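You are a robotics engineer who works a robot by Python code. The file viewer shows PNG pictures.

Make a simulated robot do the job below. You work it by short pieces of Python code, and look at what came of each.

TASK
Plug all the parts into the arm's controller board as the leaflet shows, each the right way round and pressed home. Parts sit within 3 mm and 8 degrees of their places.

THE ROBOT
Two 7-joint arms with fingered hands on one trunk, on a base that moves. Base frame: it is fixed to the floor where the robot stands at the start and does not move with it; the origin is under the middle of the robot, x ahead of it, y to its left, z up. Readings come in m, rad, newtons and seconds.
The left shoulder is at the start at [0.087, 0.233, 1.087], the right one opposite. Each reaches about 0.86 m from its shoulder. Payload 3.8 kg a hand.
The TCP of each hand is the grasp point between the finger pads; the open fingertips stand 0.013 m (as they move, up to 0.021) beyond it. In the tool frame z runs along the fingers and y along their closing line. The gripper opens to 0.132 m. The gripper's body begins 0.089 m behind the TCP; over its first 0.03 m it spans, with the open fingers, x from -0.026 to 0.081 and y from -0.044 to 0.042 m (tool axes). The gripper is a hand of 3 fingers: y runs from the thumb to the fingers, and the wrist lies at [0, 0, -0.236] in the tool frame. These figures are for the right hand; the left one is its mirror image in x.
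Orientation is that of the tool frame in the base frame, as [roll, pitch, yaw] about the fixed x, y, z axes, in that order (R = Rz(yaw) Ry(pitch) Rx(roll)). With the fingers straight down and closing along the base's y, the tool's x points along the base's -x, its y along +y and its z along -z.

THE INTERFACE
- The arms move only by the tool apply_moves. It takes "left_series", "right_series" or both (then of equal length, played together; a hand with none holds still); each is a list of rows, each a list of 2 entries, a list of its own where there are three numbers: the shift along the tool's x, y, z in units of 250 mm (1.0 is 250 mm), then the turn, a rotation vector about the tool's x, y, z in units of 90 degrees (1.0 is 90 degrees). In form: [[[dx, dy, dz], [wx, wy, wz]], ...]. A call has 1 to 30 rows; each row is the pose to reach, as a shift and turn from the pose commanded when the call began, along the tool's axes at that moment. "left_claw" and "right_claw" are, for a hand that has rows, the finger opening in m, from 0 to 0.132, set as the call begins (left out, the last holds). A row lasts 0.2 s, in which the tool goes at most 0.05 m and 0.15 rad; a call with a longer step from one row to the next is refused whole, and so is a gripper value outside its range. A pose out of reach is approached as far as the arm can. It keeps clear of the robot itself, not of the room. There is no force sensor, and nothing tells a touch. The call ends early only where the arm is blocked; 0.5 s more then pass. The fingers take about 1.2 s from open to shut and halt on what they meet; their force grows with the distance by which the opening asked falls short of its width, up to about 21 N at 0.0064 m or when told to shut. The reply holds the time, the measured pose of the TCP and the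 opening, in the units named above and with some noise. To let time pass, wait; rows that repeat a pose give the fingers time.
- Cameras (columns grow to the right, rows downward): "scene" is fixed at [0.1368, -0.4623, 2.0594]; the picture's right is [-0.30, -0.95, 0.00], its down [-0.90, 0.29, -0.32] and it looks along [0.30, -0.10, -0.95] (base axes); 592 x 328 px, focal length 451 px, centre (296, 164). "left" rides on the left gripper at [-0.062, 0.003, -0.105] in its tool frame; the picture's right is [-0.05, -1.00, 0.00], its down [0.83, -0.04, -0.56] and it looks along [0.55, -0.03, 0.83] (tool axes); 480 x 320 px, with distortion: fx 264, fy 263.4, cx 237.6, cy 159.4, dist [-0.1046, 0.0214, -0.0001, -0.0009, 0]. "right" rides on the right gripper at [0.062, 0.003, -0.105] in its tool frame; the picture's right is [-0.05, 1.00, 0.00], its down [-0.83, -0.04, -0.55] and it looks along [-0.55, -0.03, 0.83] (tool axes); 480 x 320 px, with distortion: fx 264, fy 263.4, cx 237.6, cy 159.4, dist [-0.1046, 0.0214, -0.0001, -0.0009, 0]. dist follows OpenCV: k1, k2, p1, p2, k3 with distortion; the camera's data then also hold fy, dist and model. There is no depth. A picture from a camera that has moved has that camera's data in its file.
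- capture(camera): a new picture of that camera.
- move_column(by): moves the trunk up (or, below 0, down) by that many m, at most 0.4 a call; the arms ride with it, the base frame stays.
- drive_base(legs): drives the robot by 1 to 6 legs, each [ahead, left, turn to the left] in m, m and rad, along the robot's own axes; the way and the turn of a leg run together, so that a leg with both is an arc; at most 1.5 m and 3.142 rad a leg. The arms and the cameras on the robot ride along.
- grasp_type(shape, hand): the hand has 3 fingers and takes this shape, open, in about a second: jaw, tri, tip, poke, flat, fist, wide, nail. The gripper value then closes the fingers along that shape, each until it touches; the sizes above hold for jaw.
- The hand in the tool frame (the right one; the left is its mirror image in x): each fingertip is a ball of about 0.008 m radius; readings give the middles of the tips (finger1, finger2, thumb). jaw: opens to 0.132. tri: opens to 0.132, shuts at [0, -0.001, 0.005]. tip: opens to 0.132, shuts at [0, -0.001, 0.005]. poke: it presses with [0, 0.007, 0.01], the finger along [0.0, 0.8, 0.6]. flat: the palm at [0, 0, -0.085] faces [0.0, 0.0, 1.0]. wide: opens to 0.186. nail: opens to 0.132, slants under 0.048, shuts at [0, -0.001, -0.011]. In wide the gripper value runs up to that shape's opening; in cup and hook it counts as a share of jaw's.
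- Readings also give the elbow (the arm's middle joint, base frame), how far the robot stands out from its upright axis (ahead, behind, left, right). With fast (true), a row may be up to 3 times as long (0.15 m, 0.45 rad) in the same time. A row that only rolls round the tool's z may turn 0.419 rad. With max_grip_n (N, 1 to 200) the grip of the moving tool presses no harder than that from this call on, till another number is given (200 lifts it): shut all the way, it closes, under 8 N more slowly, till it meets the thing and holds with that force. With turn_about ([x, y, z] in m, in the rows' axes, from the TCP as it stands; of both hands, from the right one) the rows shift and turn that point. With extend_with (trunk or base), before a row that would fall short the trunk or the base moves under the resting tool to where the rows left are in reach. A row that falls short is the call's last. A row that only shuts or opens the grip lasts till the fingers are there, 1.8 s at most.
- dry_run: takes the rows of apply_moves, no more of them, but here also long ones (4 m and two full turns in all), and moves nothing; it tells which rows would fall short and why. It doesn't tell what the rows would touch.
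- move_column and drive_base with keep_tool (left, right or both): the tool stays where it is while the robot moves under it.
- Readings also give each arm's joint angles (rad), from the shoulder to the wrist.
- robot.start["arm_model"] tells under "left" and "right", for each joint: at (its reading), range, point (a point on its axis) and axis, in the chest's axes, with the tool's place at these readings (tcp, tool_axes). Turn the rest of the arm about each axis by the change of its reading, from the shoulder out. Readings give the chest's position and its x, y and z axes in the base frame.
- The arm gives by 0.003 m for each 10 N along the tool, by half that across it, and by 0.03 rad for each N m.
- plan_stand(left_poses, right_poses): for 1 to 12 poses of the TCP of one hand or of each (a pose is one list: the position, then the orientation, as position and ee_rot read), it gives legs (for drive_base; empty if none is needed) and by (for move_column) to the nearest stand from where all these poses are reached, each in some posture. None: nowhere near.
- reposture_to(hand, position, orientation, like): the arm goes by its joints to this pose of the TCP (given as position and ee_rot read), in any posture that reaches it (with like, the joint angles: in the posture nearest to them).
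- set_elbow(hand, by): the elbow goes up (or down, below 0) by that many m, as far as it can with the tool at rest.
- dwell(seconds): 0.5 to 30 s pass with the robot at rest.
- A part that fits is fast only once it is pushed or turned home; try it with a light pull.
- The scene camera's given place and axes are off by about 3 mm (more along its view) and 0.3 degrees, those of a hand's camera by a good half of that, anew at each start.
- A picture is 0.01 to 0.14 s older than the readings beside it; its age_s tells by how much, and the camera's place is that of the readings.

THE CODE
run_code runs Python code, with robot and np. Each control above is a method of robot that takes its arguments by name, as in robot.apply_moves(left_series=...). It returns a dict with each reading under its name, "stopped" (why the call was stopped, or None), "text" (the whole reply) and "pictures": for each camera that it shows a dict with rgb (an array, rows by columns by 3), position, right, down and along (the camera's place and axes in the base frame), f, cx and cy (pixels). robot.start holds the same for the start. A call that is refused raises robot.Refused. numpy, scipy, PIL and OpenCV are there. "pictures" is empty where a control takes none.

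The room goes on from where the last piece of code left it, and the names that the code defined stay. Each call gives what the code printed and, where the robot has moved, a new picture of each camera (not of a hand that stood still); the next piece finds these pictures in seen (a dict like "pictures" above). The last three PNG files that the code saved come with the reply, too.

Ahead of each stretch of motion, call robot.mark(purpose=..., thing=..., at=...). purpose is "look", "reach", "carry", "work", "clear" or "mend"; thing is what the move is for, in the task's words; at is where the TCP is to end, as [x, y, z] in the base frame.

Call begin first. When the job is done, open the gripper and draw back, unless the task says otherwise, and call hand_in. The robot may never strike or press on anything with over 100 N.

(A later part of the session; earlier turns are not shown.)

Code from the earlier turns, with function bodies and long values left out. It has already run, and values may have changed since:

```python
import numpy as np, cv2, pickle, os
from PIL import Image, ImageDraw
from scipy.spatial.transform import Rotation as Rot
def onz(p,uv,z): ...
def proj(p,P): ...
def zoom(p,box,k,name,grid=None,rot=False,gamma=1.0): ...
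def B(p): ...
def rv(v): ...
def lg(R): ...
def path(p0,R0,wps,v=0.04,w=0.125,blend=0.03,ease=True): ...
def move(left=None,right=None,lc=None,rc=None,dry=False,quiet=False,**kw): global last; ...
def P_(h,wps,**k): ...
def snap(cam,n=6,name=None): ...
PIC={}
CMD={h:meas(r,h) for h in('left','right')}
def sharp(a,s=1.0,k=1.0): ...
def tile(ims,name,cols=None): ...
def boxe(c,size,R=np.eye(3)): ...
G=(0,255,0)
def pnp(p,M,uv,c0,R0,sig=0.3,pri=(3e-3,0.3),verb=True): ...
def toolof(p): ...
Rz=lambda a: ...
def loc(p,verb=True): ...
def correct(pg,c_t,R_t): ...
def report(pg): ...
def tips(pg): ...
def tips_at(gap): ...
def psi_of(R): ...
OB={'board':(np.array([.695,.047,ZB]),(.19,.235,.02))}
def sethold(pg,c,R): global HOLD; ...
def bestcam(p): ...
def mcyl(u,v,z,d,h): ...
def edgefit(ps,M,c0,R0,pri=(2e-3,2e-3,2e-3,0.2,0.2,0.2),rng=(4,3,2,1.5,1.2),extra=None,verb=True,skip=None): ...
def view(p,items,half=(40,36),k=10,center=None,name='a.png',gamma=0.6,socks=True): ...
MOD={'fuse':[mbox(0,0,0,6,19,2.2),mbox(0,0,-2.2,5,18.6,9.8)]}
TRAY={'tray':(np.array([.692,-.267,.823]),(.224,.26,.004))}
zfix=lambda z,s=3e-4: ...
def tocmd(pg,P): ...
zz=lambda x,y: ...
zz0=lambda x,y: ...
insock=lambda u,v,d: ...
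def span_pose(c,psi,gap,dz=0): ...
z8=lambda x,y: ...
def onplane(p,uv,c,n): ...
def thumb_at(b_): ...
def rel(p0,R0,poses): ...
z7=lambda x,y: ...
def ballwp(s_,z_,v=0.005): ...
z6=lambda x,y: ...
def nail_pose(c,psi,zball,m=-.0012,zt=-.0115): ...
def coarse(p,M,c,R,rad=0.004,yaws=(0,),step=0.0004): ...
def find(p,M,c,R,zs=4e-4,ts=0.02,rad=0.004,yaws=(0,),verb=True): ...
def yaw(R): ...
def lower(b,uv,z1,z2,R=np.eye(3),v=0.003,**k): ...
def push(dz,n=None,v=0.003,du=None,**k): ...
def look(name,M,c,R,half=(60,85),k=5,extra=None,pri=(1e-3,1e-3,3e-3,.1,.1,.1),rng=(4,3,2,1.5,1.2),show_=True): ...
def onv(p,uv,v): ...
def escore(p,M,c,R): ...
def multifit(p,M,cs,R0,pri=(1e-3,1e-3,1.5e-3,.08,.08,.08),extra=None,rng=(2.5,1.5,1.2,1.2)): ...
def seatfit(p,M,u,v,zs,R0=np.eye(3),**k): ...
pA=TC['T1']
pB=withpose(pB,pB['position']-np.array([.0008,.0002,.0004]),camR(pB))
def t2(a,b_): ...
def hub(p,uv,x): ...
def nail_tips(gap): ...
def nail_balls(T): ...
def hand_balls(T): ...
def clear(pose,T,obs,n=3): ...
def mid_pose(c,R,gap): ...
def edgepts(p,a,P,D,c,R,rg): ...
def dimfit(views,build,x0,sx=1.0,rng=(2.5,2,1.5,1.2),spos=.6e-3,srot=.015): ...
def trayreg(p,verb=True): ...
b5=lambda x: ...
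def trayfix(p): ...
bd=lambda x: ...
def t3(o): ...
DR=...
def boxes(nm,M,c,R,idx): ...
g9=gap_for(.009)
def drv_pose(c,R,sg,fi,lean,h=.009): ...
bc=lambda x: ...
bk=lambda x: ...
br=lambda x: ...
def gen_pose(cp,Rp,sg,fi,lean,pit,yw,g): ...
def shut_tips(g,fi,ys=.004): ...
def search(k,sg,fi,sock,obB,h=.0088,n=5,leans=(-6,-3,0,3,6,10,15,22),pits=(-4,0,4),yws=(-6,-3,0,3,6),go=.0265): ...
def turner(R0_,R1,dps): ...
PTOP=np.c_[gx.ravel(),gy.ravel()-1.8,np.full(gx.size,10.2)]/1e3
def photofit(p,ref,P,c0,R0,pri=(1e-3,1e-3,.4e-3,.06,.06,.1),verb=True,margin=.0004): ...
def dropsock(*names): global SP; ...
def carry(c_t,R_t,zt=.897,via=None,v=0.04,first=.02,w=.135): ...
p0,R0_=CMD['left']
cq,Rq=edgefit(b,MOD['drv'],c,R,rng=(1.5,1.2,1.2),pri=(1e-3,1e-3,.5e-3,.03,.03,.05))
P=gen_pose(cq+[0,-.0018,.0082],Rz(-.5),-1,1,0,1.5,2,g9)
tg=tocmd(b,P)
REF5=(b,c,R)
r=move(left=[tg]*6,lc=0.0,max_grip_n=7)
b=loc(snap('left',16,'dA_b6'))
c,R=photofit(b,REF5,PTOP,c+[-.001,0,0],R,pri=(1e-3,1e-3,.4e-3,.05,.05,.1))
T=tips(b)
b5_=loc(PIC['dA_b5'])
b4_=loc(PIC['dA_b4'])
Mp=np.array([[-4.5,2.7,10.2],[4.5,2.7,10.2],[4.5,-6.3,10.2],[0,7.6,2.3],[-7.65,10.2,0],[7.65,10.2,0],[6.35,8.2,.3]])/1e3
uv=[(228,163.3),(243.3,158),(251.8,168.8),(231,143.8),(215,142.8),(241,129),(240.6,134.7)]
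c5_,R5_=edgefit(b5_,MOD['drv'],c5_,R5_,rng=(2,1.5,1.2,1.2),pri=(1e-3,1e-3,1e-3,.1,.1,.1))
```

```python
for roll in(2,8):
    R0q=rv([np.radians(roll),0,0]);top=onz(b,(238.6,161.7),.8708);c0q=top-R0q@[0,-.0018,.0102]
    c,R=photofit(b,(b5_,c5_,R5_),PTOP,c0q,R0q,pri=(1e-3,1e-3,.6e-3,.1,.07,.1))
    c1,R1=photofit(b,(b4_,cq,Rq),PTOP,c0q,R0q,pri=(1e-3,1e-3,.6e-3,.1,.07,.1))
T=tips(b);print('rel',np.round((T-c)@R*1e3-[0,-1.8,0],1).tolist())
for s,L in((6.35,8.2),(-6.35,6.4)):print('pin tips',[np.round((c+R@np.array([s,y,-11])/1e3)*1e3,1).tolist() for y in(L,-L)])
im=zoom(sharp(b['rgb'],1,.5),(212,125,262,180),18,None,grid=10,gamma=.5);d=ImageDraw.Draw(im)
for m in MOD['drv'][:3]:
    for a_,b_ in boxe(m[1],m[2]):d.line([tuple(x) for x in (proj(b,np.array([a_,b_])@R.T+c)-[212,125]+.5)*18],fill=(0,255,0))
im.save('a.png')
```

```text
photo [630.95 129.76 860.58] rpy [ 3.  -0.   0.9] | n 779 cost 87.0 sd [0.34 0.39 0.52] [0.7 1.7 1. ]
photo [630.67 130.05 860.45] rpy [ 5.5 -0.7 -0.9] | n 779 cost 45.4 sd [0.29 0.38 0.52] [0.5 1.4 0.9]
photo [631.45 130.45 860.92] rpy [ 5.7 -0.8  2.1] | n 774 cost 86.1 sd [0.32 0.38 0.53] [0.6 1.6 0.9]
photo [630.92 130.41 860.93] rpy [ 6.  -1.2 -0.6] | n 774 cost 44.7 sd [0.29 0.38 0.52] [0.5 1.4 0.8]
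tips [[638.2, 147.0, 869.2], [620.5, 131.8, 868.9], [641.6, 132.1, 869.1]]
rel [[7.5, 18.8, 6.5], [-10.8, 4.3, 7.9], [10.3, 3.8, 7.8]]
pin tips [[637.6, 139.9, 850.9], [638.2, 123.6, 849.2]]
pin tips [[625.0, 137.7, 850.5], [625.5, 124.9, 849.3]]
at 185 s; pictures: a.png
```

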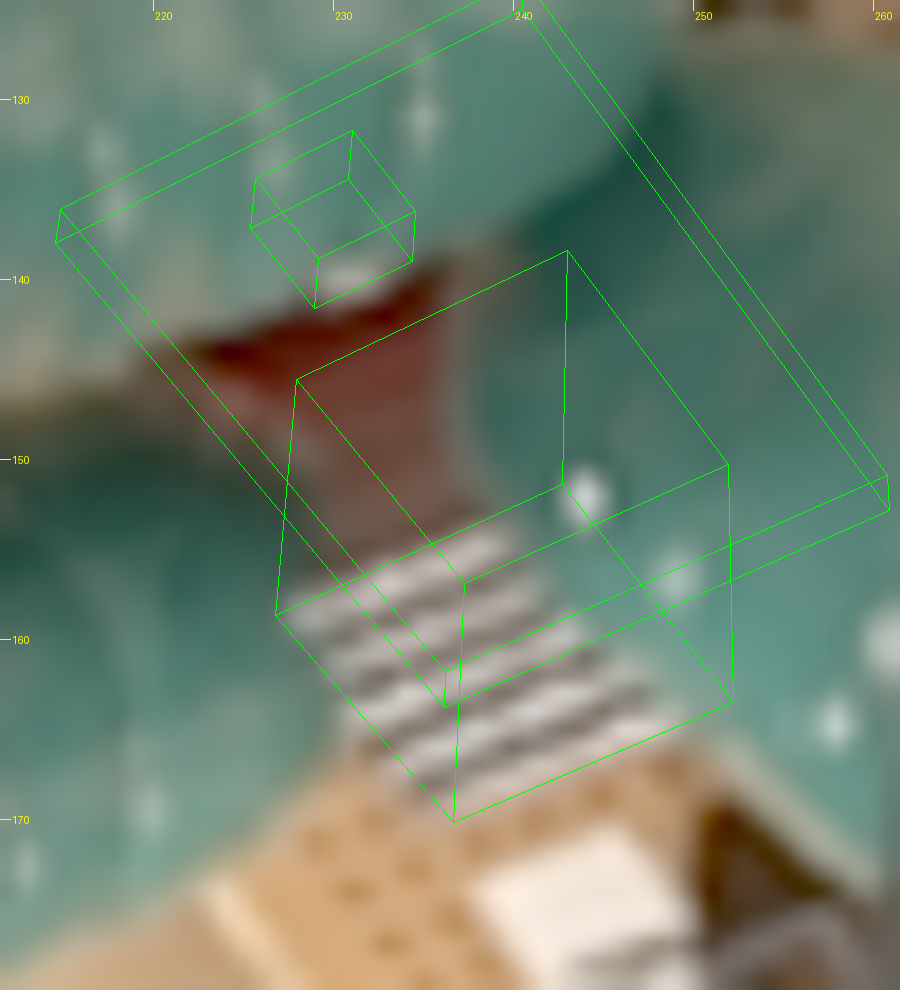

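```python
sethold(b,c,R);REF6=(b,c,R);robot.mark(purpose='work',thing='first red driver',at=B([.636,.137,.868]))
t1=correct(b,[.63135,.1318,.8603],np.eye(3));t2=correct(b,[.63135,.1318,.857],np.eye(3))
r=move(left=P_('left',[t1,(t2[0],t2[1],.002)],v=0.003,w=0.04));print(r['left_fingertips'])
b=loc(snap('left',16,'dA_b7'));c,R=report(b)
c,R=photofit(b,REF6,PTOP,c,R,pri=(1e-3,1e-3,.6e-3,.08,.05,.1));T=tips(b);print('rel',np.round((T-c)@R*1e3-[0,-1.8,0],1).tolist())
tile([view(q,[(MOD['drv'],c_,R_,G)],half=(32,36),k=10,name=None,gamma=.5) for q,c_,R_ in(REF6,(b,c,R))],'a.png')
```

```text
t 186.5 stopped None chest [0.1857, -0.3902, 1.0733]
left T [0.6354 0.1406 0.8716] err mm [0.2 2.2 2.4] rot err deg [ 0.27 -0.18  0.19] open 0.0001 q [2.103, 1.972, -1.791, 1.866, -1.237, 1.424, -0.344]
[[-0.0123, 0.0029, 0.0029], [0.0111, 0.0097, 0.0056], [-0.0004, -0.0079, 0.0037]]
cell 0 0 cost 0.158 next 0.177 | tool-cmd mm [-0.05  0.4   1.3 ] deg [ 0.2  -0.18  0.17]
part [631.16 132.24 858.77] [ 0.3 -0.1  0. ]
photo [631.31 131.52 859.02] rpy [-5.4  0.4 -0.3] | n 761 cost 34.7 sd [0.33 0.45 0.5 ] [0.7 1.5 1. ]
tips [[639.4, 150.2, 866.1], [620.4, 134.7, 866.7], [641.5, 134.2, 866.6]]
rel [[7.9, 19.7, 8.8], [-11.0, 4.2, 7.9], [10.1, 3.8, 7.9]]
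box (206, 105) k 10
box (207, 105) k 10
at 186 s; pictures: scene, left, a.png
```

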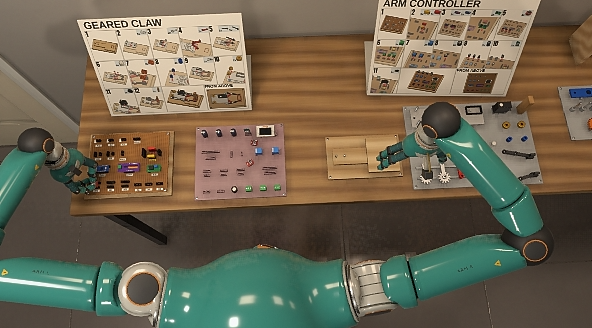

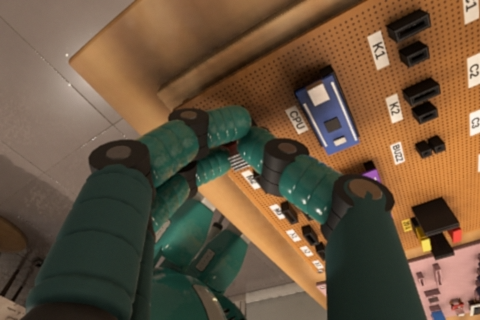

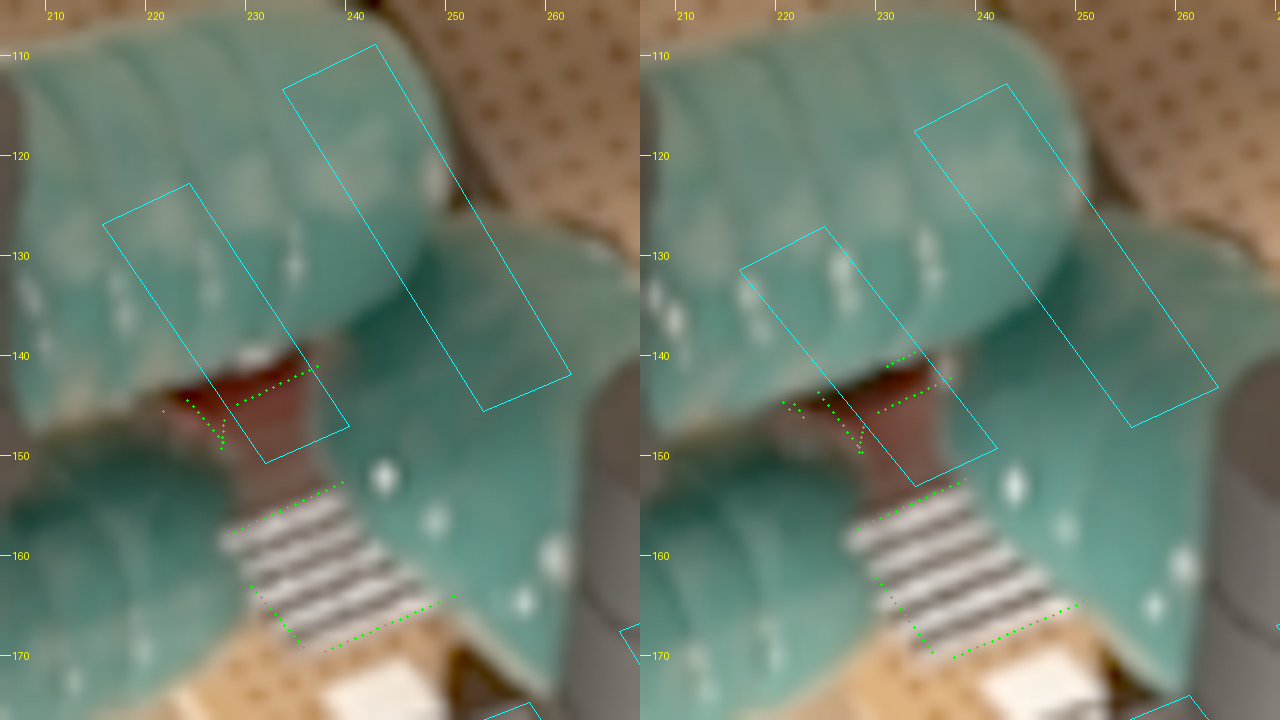

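```python
REF7=(b,c,R);sethold(b,c,R);z0=toolof(b)[0][2];p0,R0_=CMD['left']
r=move(left=P_('left',[(p0+[0,-.0017,-.0005],None),(p0+[-.0003,-.0017,-.0045],None)],v=0.002));print(r['left_fingertips'])
b=loc(snap('left',16,'dA_b8'));print('tool went',(toolof(b)[0][2]-z0)*1e3);c,R=report(b)
c,R=photofit(b,REF6,PTOP,c+[0,.0005,0],rv([.04,0,0])@R,pri=(1e-3,1e-3,.8e-3,.1,.05,.1));T=tips(b);print('rel',np.round((T-c)@R*1e3-[0,-1.8,0],1).tolist())
tile([view(q,[(MOD['drv'],c_,R_,G)],half=(32,36),k=10,name=None,gamma=.5) for q,c_,R_ in(REF7,(b,c,R))],'a.png')
```

```text
t 187.6 stopped None chest [0.1855, -0.3901, 1.0733]
left T [0.6351 0.14   0.8696] err mm [0.3 3.3 4.9] rot err deg [ 0.33 -0.29  0.26] open 0.0007 q [2.098, 1.97, -1.791, 1.869, -1.241, 1.415, -0.34]
[[-0.0123, 0.0029, 0.0029], [0.0111, 0.0097, 0.0056], [-0.0001, -0.0082, 0.0033]]
cell 0 0 cost 0.160 next 0.178 | tool-cmd mm [0.02 1.42 3.7 ] deg [ 0.26 -0.23  0.22]
tool went -2.0967797817104117
part [631.1  130.85 856.91] [-5.3  0.3 -0.3]
photo [630.91 130.72 857.2 ] rpy [-5.7 -0.5 -1. ] | n 731 cost 41.3 sd [0.39 0.55 0.6 ] [0.7 1.7 1.2]
tips [[639.2, 149.5, 864.0], [620.1, 134.1, 864.6], [641.4, 133.2, 865.0]]
rel [[8.0, 20.0, 8.6], [-10.8, 4.2, 7.7], [10.5, 3.7, 7.9]]
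box (207, 105) k 10
box (207, 106) k 10
at 188 s; pictures: scene, a.png
```

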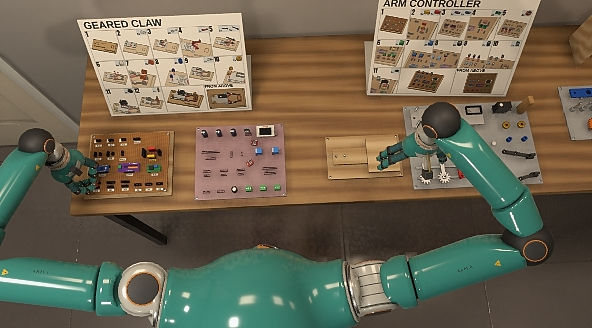

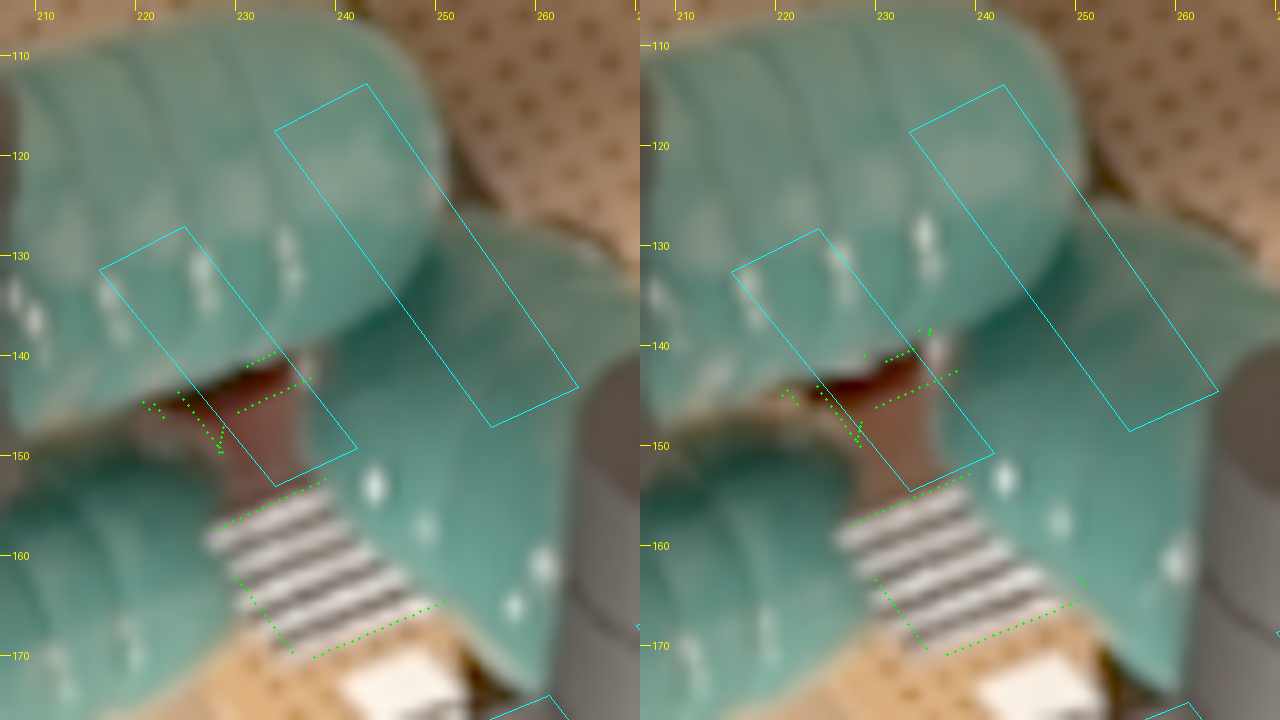

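```python
REF8=(b,c,R);sethold(b,c,R);z0=toolof(b)[0][2];p0,R0_=CMD['left']
r=move(left=P_('left',[(p0+[-.0003,0,-.0055],None)],v=0.002));print(r['left_fingertips'])
b=loc(snap('left',16,'dA_b9'));print('tool went',(toolof(b)[0][2]-z0)*1e3);c,R=report(b)
c,R=photofit(b,REF6,PTOP,c+[0,.0005,0],rv([.04,0,0])@R,pri=(1e-3,1e-3,.8e-3,.1,.05,.1));T=tips(b);print('rel',np.round((T-c)@R*1e3-[0,-1.8,0],1).tolist())
tile([view(q,[(MOD['drv'],c_,R_,G)],half=(32,36),k=10,name=None,gamma=.5) for q,c_,R_ in(REF8,(b,c,R))],'a.png')
```

```text
t 188.5 stopped None chest [0.1852, -0.3908, 1.074]
left T [0.6341 0.1388 0.8661] err mm [-0.4  2.1  6.9] rot err deg [ 0.25 -0.3   0.21] open 0.0006 q [2.089, 1.967, -1.794, 1.869, -1.243, 1.403, -0.34]
[[-0.0123, 0.0029, 0.0029], [0.0111, 0.0097, 0.0056], [-0.0001, -0.0074, 0.003]]
cell 0 0 cost 0.168 next 0.184 | tool-cmd mm [0.64 1.24 5.34] deg [ 0.27 -0.27  0.19]
tool went -3.856086117740798
part [631.24 130.55 853.34] [-5.6 -0.5 -1. ]
photo [631.33 130.67 853.46] rpy [-5.5 -0.1 -1.8] | n 704 cost 43.1 sd [0.39 0.55 0.6 ] [0.7 1.7 1.3]
tips [[639.5, 149.3, 860.2], [620.5, 133.9, 860.7], [641.1, 133.5, 861.4]]
rel [[7.6, 20.0, 8.5], [-11.0, 4.0, 7.5], [9.6, 4.1, 8.2]]
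box (207, 106) k 10
box (207, 106) k 10
at 189 s; pictures: scene, left, a.png
```

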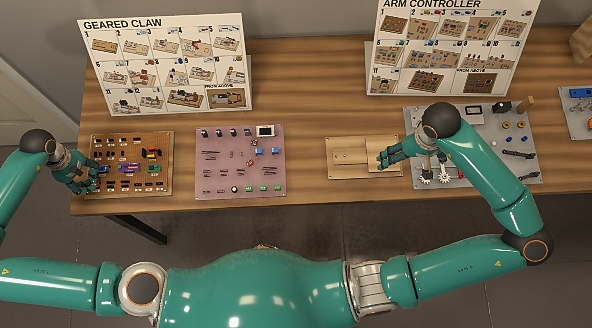

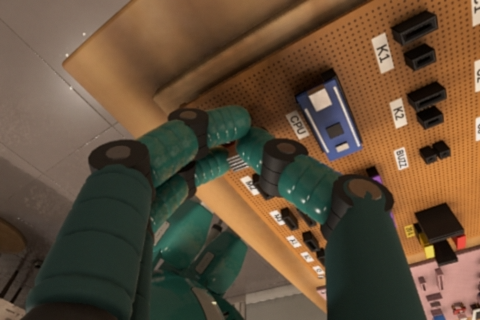

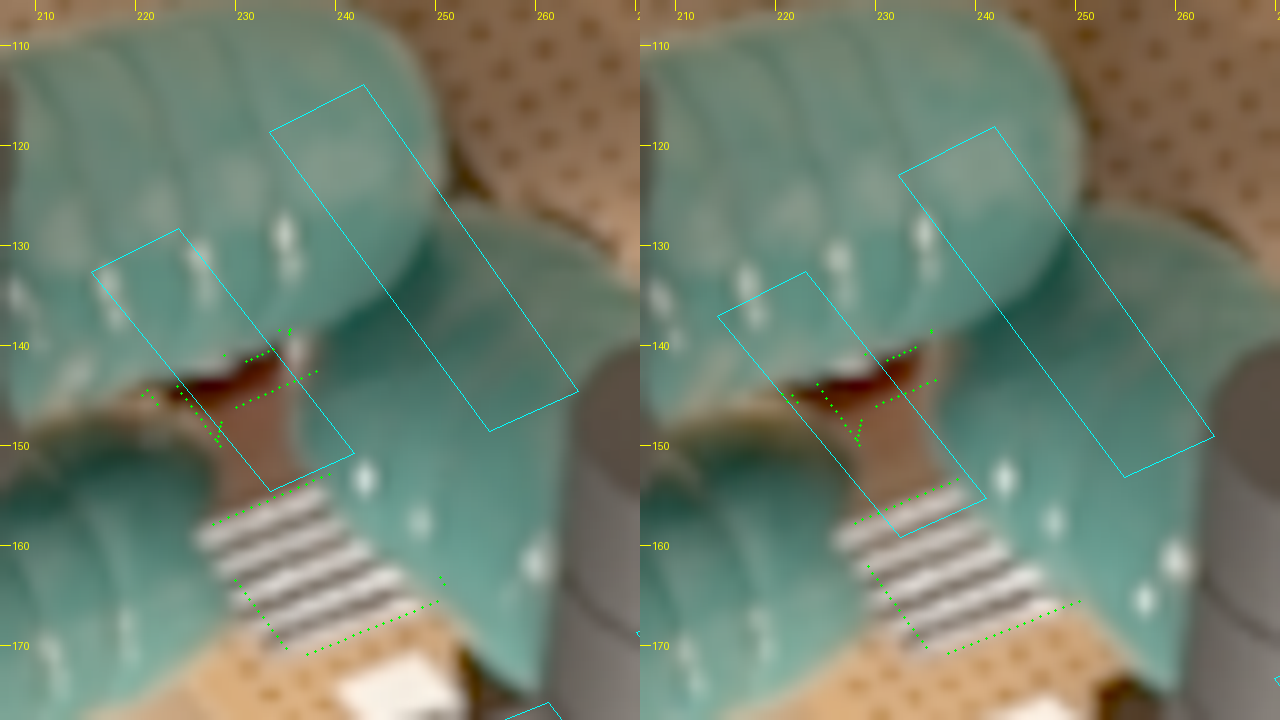

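```python
z0=toolof(b)[0][2];p0,R0_=CMD['left']
r=move(left=P_('left',[(p0+[-.0003,0,-.003],None)],v=0.002),quiet=True)
b=loc(snap('left',12,'dA_b10'));z1=toolof(b)[0][2];print('press: tool went',(z1-z0)*1e3)
if z1-z0>-.0012:
    p0,R0_=CMD['left'];e=toolof(b)[0]-p0-np.array([.0002,0,-.0008])
    r=move(left=P_('left',[(p0+e*[.6,.6,1]+[0,0,.003],None)],v=0.004),quiet=True);print(r['left_fingertips'])
    b=loc(snap('left',12,'dA_b11'));print('pull: tool went',(toolof(b)[0][2]-z1)*1e3)
c,R=report(b);c,R=photofit(b,REF6,PTOP,np.array([.6313,.1307,.8535]),R,pri=(1e-3,1e-3,.8e-3,.1,.05,.1))
view(b,[(MOD['drv'],c,R,G)],half=(32,36),k=10,gamma=.5)
```

```text
cell 0 0 cost 0.169 next 0.186 | tool-cmd mm [1.21 0.97 7.88] deg [ 0.25 -0.39  0.18]
press: tool went -0.46606298155305037
[[-0.0118, 0.0042, 0.0047], [0.0126, 0.0102, 0.0068], [0.0, -0.0079, 0.0027]]
cell 0 0 cost 0.168 next 0.185 | tool-cmd mm [ 0.22  0.34 -1.54] deg [ 0.34 -0.14  0.18]
pull: tool went 2.260268299251078
part [631.09 130.24 855.13] [-5.6 -0.4 -1.1]
photo [630.73 130.8  853.3 ] rpy [-4.2 -4.2  2.5] | n 606 cost 41.0 sd [0.33 0.53 0.6 ] [0.7 1.2 0.9]
box (206, 104) k 10
at 191 s; pictures: scene, a.png
```

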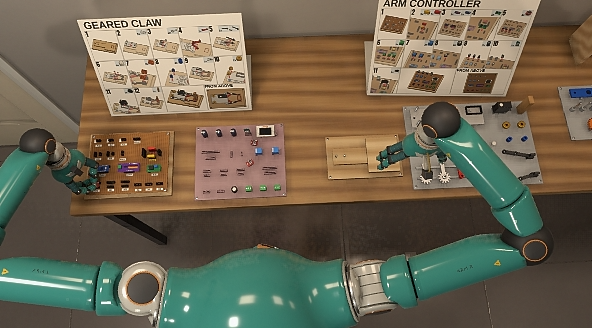

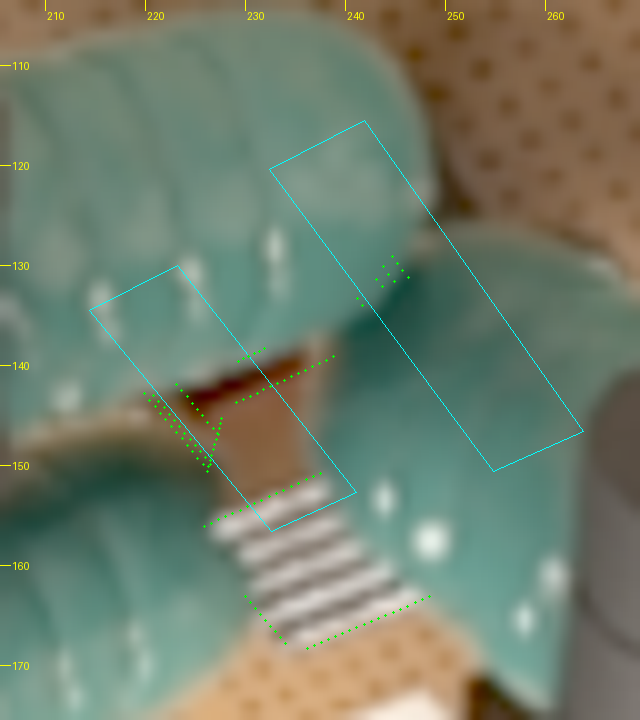

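```python
p0,R0_=CMD['left'];robot.mark(purpose='clear',thing='first red driver',at=B(p0+[0,0,.012]))
r=move(left=[(p0-[0,0,.001],R0_)]*2+path(p0-[0,0,.001],R0_,[(p0+[0,0,.011],None)],v=0.01),lc=0.014,max_grip_n=21)
b=loc(snap('left',16,'dA_out'))
c,R=multifit(b,MOD['drv'],[(.6313,.1318+dv,z) for dv in(-.001,0) for z in(.853,.854)],np.eye(3))
view(b,[(MOD['drv'],c,R,G)],half=(40,45),k=10)
```

```text
t 192.0 stopped None chest [0.1853, -0.39, 1.0734]
left T [0.635  0.1377 0.8792] err mm [0.1 0.4 0.3] rot err deg [ 0.28 -0.26  0.2 ] open 0.0135 q [2.098, 1.977, -1.758, 1.871, -1.234, 1.447, -0.333]
cell 0 0 cost 0.241 next 0.260 | tool-cmd mm [ 0.1   0.12 -0.86] deg [ 0.29 -0.2   0.18]
best 0.791 [631.78 131.43 854.14] [-2.2  0.3 -2.5] | others [(0.781, np.float64(854.9)), (0.739, np.float64(853.3)), (0.737, np.float64(853.6))]
box (199, 81) k 10
at 192 s; pictures: scene, left, a.png
```

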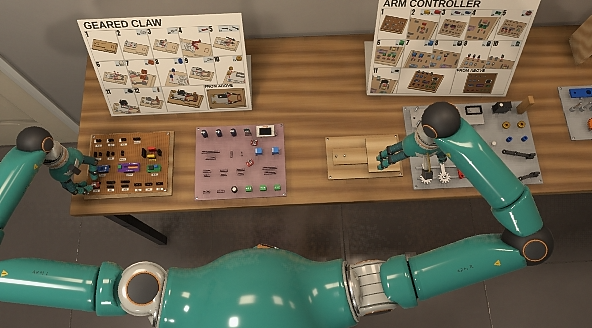

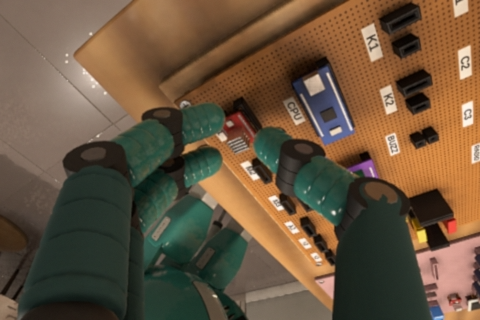

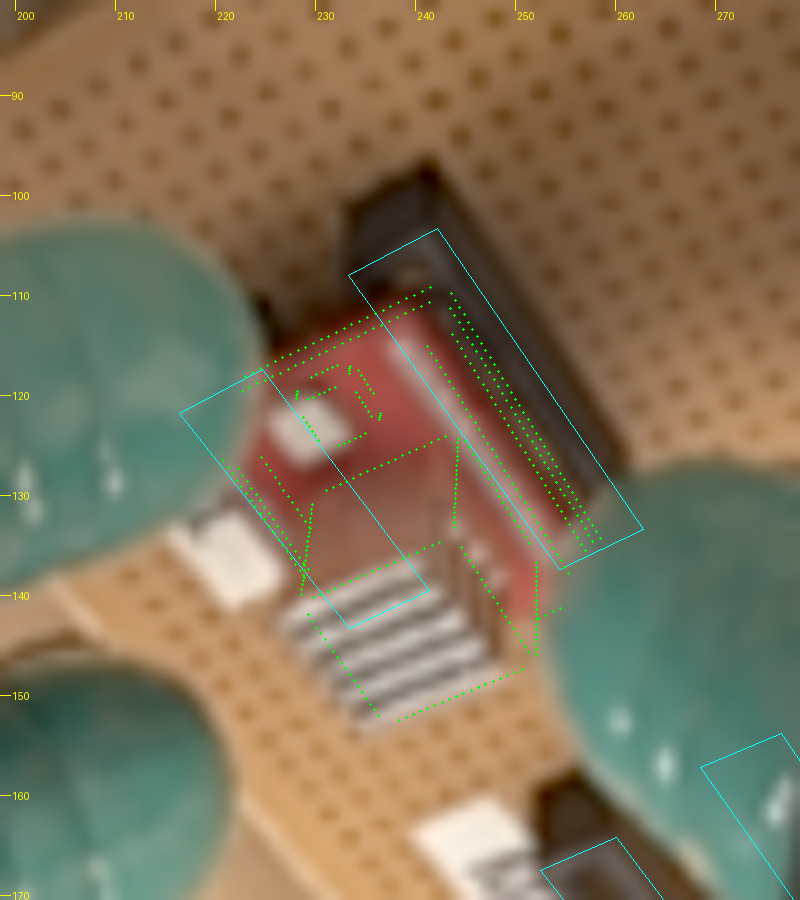

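```python
Mp=np.array([[-4.5,2.7,10.2],[4.5,2.7,10.2],[4.5,-6.3,10.2],[-4.5,-6.3,10.2],[0,7.6,2.3],[7.65,10.2,0],[6.35,8.2,.3]])/1e3
uv=[(226.3,142),(240,136),(248.5,148),(234.5,153.7),(229.3,123.7),(238.8,110),(238,114.5)]
c,R,_=pnp(b,Mp,uv,np.array([.631,.131,.854]),np.eye(3),sig=.5);print(c*1e3,Rot.from_matrix(R).as_euler('xyz',degrees=True))
c,R=edgefit(b,MOD['drv'],c,R,rng=(1.5,1.2,1.2),pri=(1e-3,1e-3,1e-3,.1,.1,.1))
for s,L in((6.35,8.2),(-6.35,6.4)):print('pin tips',[np.round((c+R@np.array([s,y,-11])/1e3)*1e3,1).tolist() for y in(L,-L)])
view(b,[(MOD['drv'],c,R,G)],half=(30,36),k=14,gamma=.5)
zoom(sharp(b['rgb'],1,.5),(205,88,270,160),14,'b.png',grid=10,gamma=.45)
```

```text
res px [-1.   0.3  0.1 -0.4  0.7 -0.5  0.2 -0.1 -0.6 -0.6 -0.   0.8  0.7  0.5] sd mm [0.58 0.74 1.12] sd deg [2.3 2.2 1.5]
[630.7895 132.5272 854.6696] [ 0.9887 -3.2629  0.1277]
fit [630.69 131.87 854.56] rpy [-1.8 -3.7  0.7] | n 239 med 0.37 sd [0.23 0.34 0.56] [0.9 0.8 0.8]
pin tips [[637.7, 139.8, 843.7], [637.8, 123.4, 844.3]]
pin tips [[625.0, 137.8, 843.0], [625.1, 125.1, 843.4]]
box (207, 91) k 14
at 192 s; pictures: a.png, b.png
```

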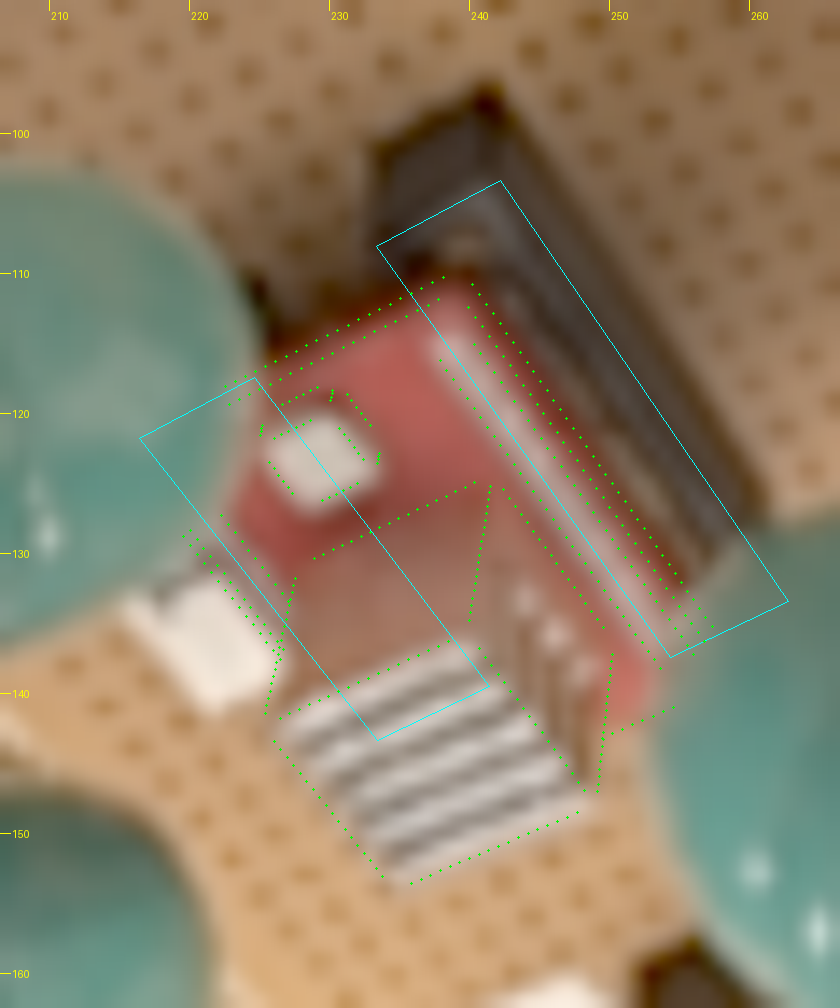

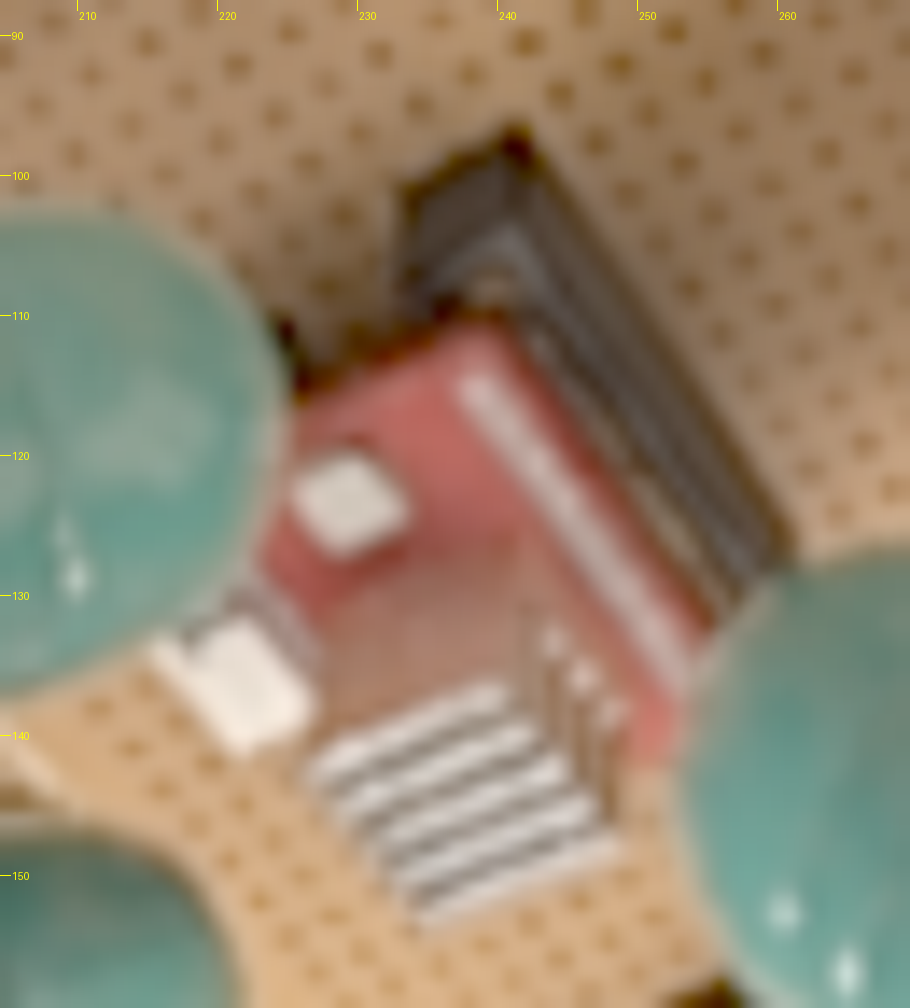

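```python
cS,RS=c.copy(),R.copy()
P=gen_pose(np.array([.6319,.1313,.8543+.0088]),np.eye(3),-1,1,0,4,2,g9);tg=tocmd(b,P);print((tg[0]-CMD['left'][0])*1e3,np.degrees(lg(tg[1]@CMD['left'][1].T)))
robot.mark(purpose='work',thing='first red driver',at=B(tg[0]))
r=move(left=P_('left',[(tg[0]+[0,0,.005],tg[1]),tg],v=0.005,w=.04),quiet=True)
b=loc(snap('left',12,'dA_r1'));c,R=edgefit(b,MOD['drv'],cS,RS,rng=(2,1.5,1.2),pri=(1e-3,1e-3,.5e-3,.05,.05,.05));T=tips(b);print('rel',np.round((T-c)@R*1e3-[0,-1.8,0],1).tolist());REF9=(b,c,R)
view(b,[(MOD['drv'],c,R,G)],half=(32,36),k=10,gamma=.5)
```

```text
[ -0.2977  -0.392  -11.0622] [5.5472 2.2131 2.5061]
cell 0 0 cost 0.250 next 0.272 | tool-cmd mm [ 0.26  0.15 -0.63] deg [-0.11 -0.06 -0.06]
fit [630.67 131.78 854.39] rpy [-1.7 -4.   0.2] | n 241 med 0.30 sd [0.18 0.22 0.37] [0.8 0.6 0.7]
tips [[627.8, 155.2, 863.0], [615.5, 134.9, 865.2], [647.4, 128.2, 861.0]]
rel [[-2.2, 24.9, 9.5], [-14.4, 4.7, 11.9], [17.1, -2.0, 5.3]]
box (206, 103) k 10
at 193 s; pictures: scene, left, a.png
```

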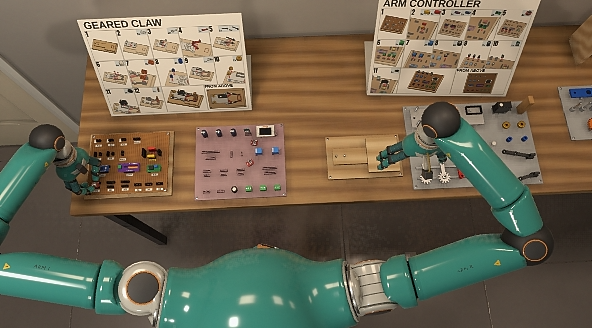

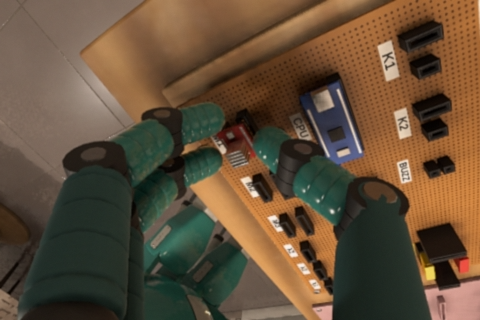

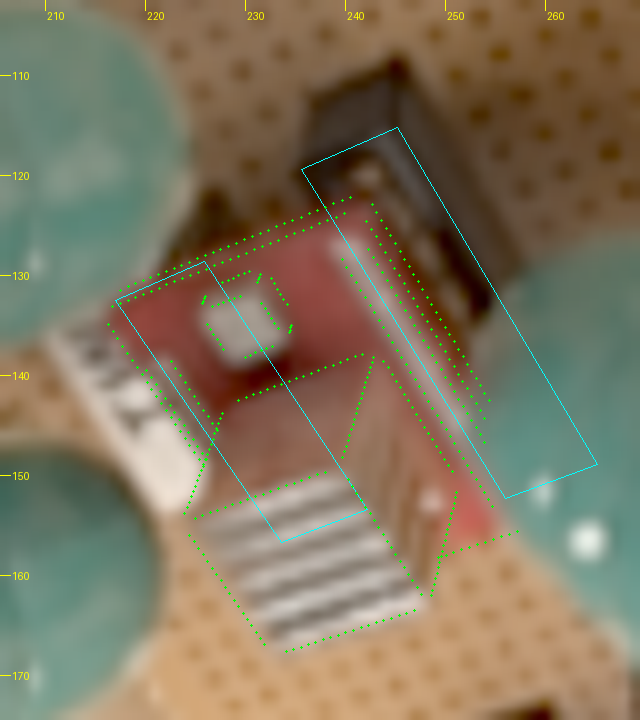

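```python
p0,R0_=CMD['left']
r=move(left=[(p0,R0_)]*4+path(p0,R0_,[(p0+[-.0003,0,-.009],None)],v=0.003),lc=0.0,max_grip_n=10);print(r['left_fingertips'])
b=loc(snap('left',12,'dA_r2'));T=tips(b)
p1=CMD['left'][0]
r=move(left=path(p1,R0_,[(p0+[0,0,.003],None),(p0+[0,0,.012],None)],v=0.006),lc=0.012,max_grip_n=21)
b=loc(snap('left',16,'dA_r3'))
c,R=multifit(b,MOD['drv'],[(u,.1318,z) for u in(.6306,.6313) for z in(.8535,.8545)],rv([0,-.03,0]))
view(b,[(MOD['drv'],c,R,G)],half=(32,36),k=12,gamma=.5)
```

```text
t 195.7 stopped None chest [0.185, -0.3905, 1.0741]
left T [0.6366 0.1368 0.8651] err mm [ 2.3 -0.1  6.2] rot err deg [-0.17 -0.49 -0.18] open 0.0029 q [2.065, 1.925, -1.756, 1.892, -1.307, 1.45, -0.216]
[[-0.0121, 0.0025, 0.0027], [0.0115, 0.011, 0.0051], [-0.0004, -0.0066, 0.0013]]
cell 0 0 cost 0.193 next 0.212 | tool-cmd mm [ 2.17 -0.85  5.38] deg [-0.25 -0.44 -0.1 ]
tips [[640.4, 147.5, 860.9], [620.5, 132.1, 861.2], [642.0, 132.8, 862.3]]
t 197.1 stopped None chest [0.1856, -0.3911, 1.0735]
left T [0.6343 0.1377 0.88  ] err mm [-0.2  0.8  0.1] rot err deg [-0.14 -0.11  0.03] open 0.0116 q [2.08, 1.937, -1.724, 1.892, -1.295, 1.503, -0.215]
cell 0 0 cost 0.234 next 0.255 | tool-cmd mm [ 0.23  0.06 -0.89] deg [-0.15 -0.11 -0.07]
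best 1.058 [631.18 132.08 854.36] [ 3.5 -0.4 -0.7] | others [(1.058, np.float64(854.1)), (1.049, np.float64(853.6)), (1.048, np.float64(853.8))]
box (209, 91) k 12
at 197 s; pictures: scene, left, a.png
```

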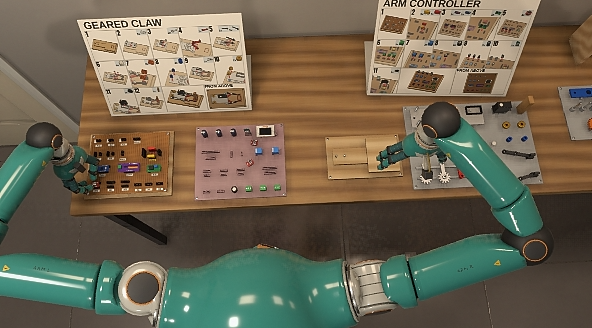

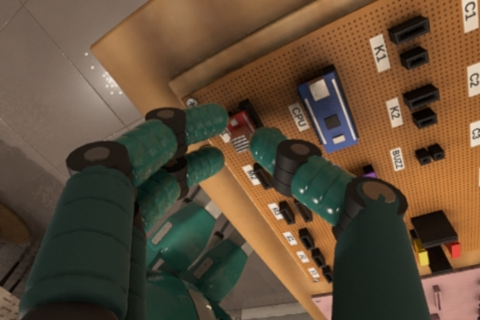

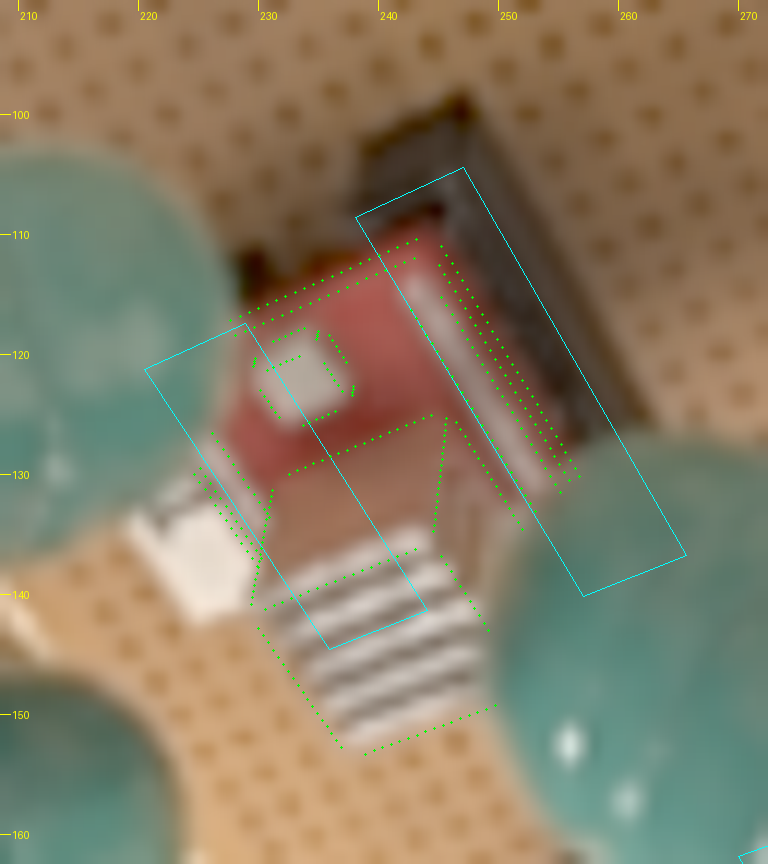

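```python
c,R=multifit(b,MOD['drv'],[(.6311+(z-.8535)*.3,.1318+(z-.8535)*.5,z) for z in(.853,.8535,.854)],rv([-.02,0,0]),rng=(1.2,1.2,1.2),pri=(1e-3,1e-3,1e-3,.04,.04,.04))
view(b,[(MOD['drv'],c,R,G)],half=(32,36),k=12,gamma=.5)
q=b;cc,RR=seatfit(q,MOD['cpu'],.6771,.1199,(.853,.854,.855))
zoom(sharp(q['rgb'],1,.5),(285,55,375,165),9,'b.png',grid=10,gamma=.5)
```

```text
best 1.049 [630.76 131.4  853.35] [-2.3 -0.1  0.8] | others [(1.049, np.float64(853.7)), (1.049, np.float64(854.0))]
box (209, 91) k 12
best 1.168 [676.96 120.19 854.23] [-1.8 -0.3  0.4] | others [(1.168, np.float64(854.3)), (1.168, np.float64(854.1))]
at 197 s; pictures: a.png, b.png
```

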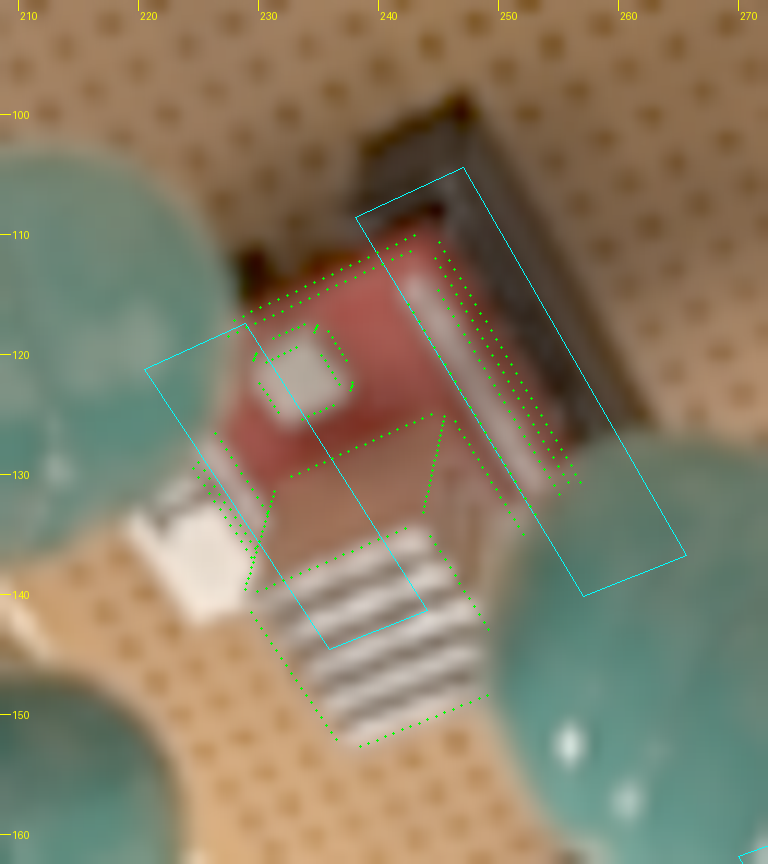

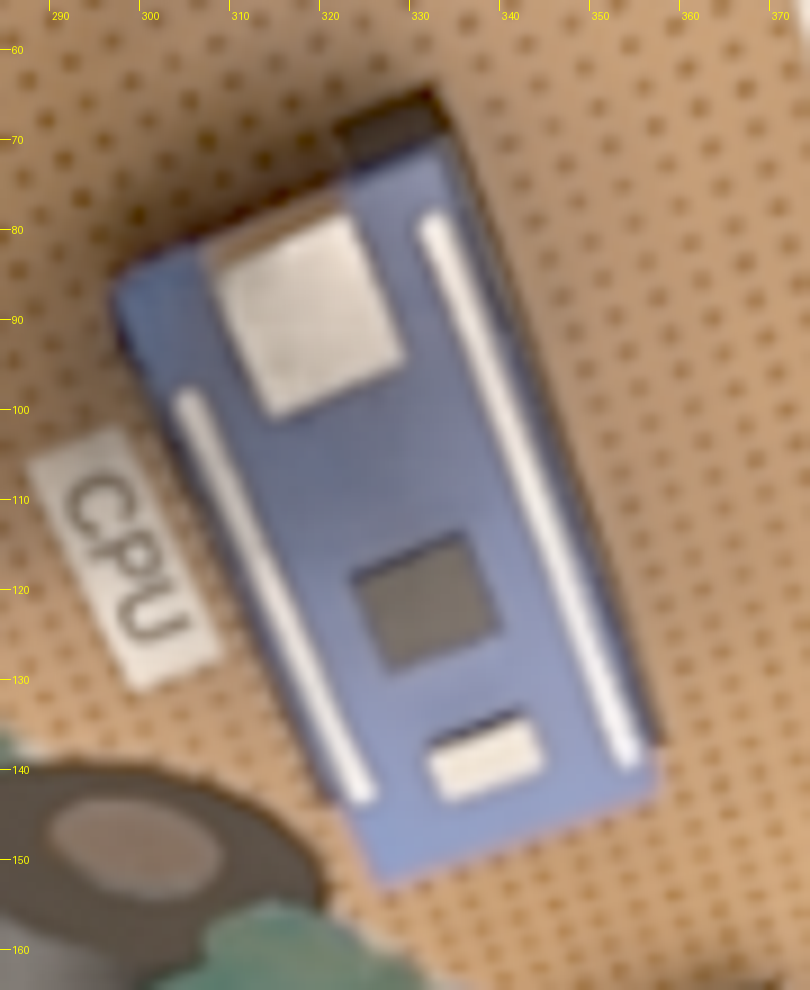

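```python
def _tri_balls(T):
    out=[]
    for i,t in enumerate(T):
        if i<2: d1=np.array([0,0.0150,-0.0165]);d2=np.array([0,0.0108,-0.0330]);k=0
        else:   d1=np.array([0,-0.0105,-0.0196]);d2=np.array([0,-0.0186,-0.0272]);k=.0008
        out.append((t,0.0083+k,i))
        for dx in(-.004,0,.004):out.append((t+np.array([dx,0,.0103] if i<2 else [dx,-.004,.0096]),0.0008,i))
        for s in np.linspace(.15,.85,6):out.append((t+d1*s,0.0078+k,i))
        for dx in(-.002,.002):out.append((t+d1+[dx,0,0],0.009+k/2,i))
        for s in np.linspace(.2,.8,5):out.append((t+d1+d2*s,0.0087+k,i))
        out.append((t+d1+d2,0.012,i))
    return out
OB.update(boxes('m1',MOD['drv'],np.array([.6312,.1318,.8537]),np.eye(3),(0,1)));dropsock('M1')
for k in('dA0','dA1'):TRAY.pop(k,None)
q=trayfix(bestcam(PIC['dA_h2']))
for k in('dB','dC'):print(k,np.round(DR[k][0]*1e3,1));edgefit([q,pA] if k=='dC' else [q,pB],MOD['drv'],*DR[k],rng=(1.5,1.2),pri=(1e-3,1e-3,.3e-3,.01,.01,.05))
c_,R_=DR['dC'];oth={q:v for q,v in TRAY.items() if not q.startswith('dC')}
for lean,pit,yw,du in((0,0,0,0),(0,1.5,0,.0004),(3,0,0,.0004),(0,0,-3,.0004),(0,0,3,.0004),(0,-2,0,.0004)):
    P=gen_pose(c_+R_@[du,-.0018,.0084],R_,-1,1,lean,pit,yw,g9);print(lean,pit,yw,du,psi_of(P[1]),clear(P,tips_at(.027),TRAY,5),clear(P,shut_tips(g9,1),oth,2))
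```

```text
dB [ 680.3 -296.3  833.6]
fit [ 680.3  -296.4   833.67] rpy [-0.4  0.2 32.3] | n 554 med 0.37 sd [0.08 0.17 0.12] [0.5 0.4 0.7]
dC [ 741.7 -309.8  833.6]
fit [ 741.75 -309.81  834.01] rpy [-0.2  0.3 -6.7] | n 576 med 0.37 sd [0.07 0.15 0.14] [0.5 0.5 0.7]
0 0 0 0 139.0 [(-0.0, 'oled', 'th'), (1.0, 'dC1', 'th'), (1.2, 'K1', 'f2'), (1.6, 'dC0', 'th'), (5.2, 'oledS', 'th')] [(2.0, 'K1', 'f2'), (2.8, 'oled', 'th')]
0 1.5 0 0.0004 139.0 [(-0.5, 'oled', 'th'), (1.4, 'dC1', 'f2'), (1.5, 'K1', 'f2'), (1.6, 'dC0', 'th'), (4.8, 'oledS', 'th')] [(2.4, 'K1', 'f2'), (2.4, 'oled', 'th')]
3 0 0 0.0004 139.2 [(-0.3, 'oled', 'th'), (1.4, 'dC1', 'f2'), (1.5, 'K1', 'f2'), (1.8, 'dC0', 'th'), (4.9, 'oledS', 'th')] [(2.0, 'K1', 'f2'), (2.6, 'oled', 'th')]
0 0 -3 0.0004 136.0 [(-0.2, 'oled', 'th'), (1.2, 'dC1', 'f2'), (1.8, 'dC0', 'th'), (2.1, 'K1', 'f2'), (4.6, 'oledS', 'th')] [(2.4, 'oled', 'th'), (2.9, 'K1', 'f2')]
0 0 3 0.0004 142.0 [(-0.1, 'oled', 'th'), (0.9, 'K1', 'f2'), (1.5, 'dC1', 'f2'), (1.9, 'dC0', 'th'), (5.4, 'oledS', 'th')] [(1.6, 'K1', 'f2'), (2.7, 'oled', 'th')]
0 -2 0 0.0004 139.1 [(0.1, 'oled', 'th'), (1.4, 'dC1', 'th'), (1.5, 'K1', 'f2'), (2.1, 'dC0', 'f2'), (5.2, 'oledS', 'th')] [(2.0, 'K1', 'f2'), (2.8, 'oled', 'th')]
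at 197 s; pictures: none, as the robot has not moved
```

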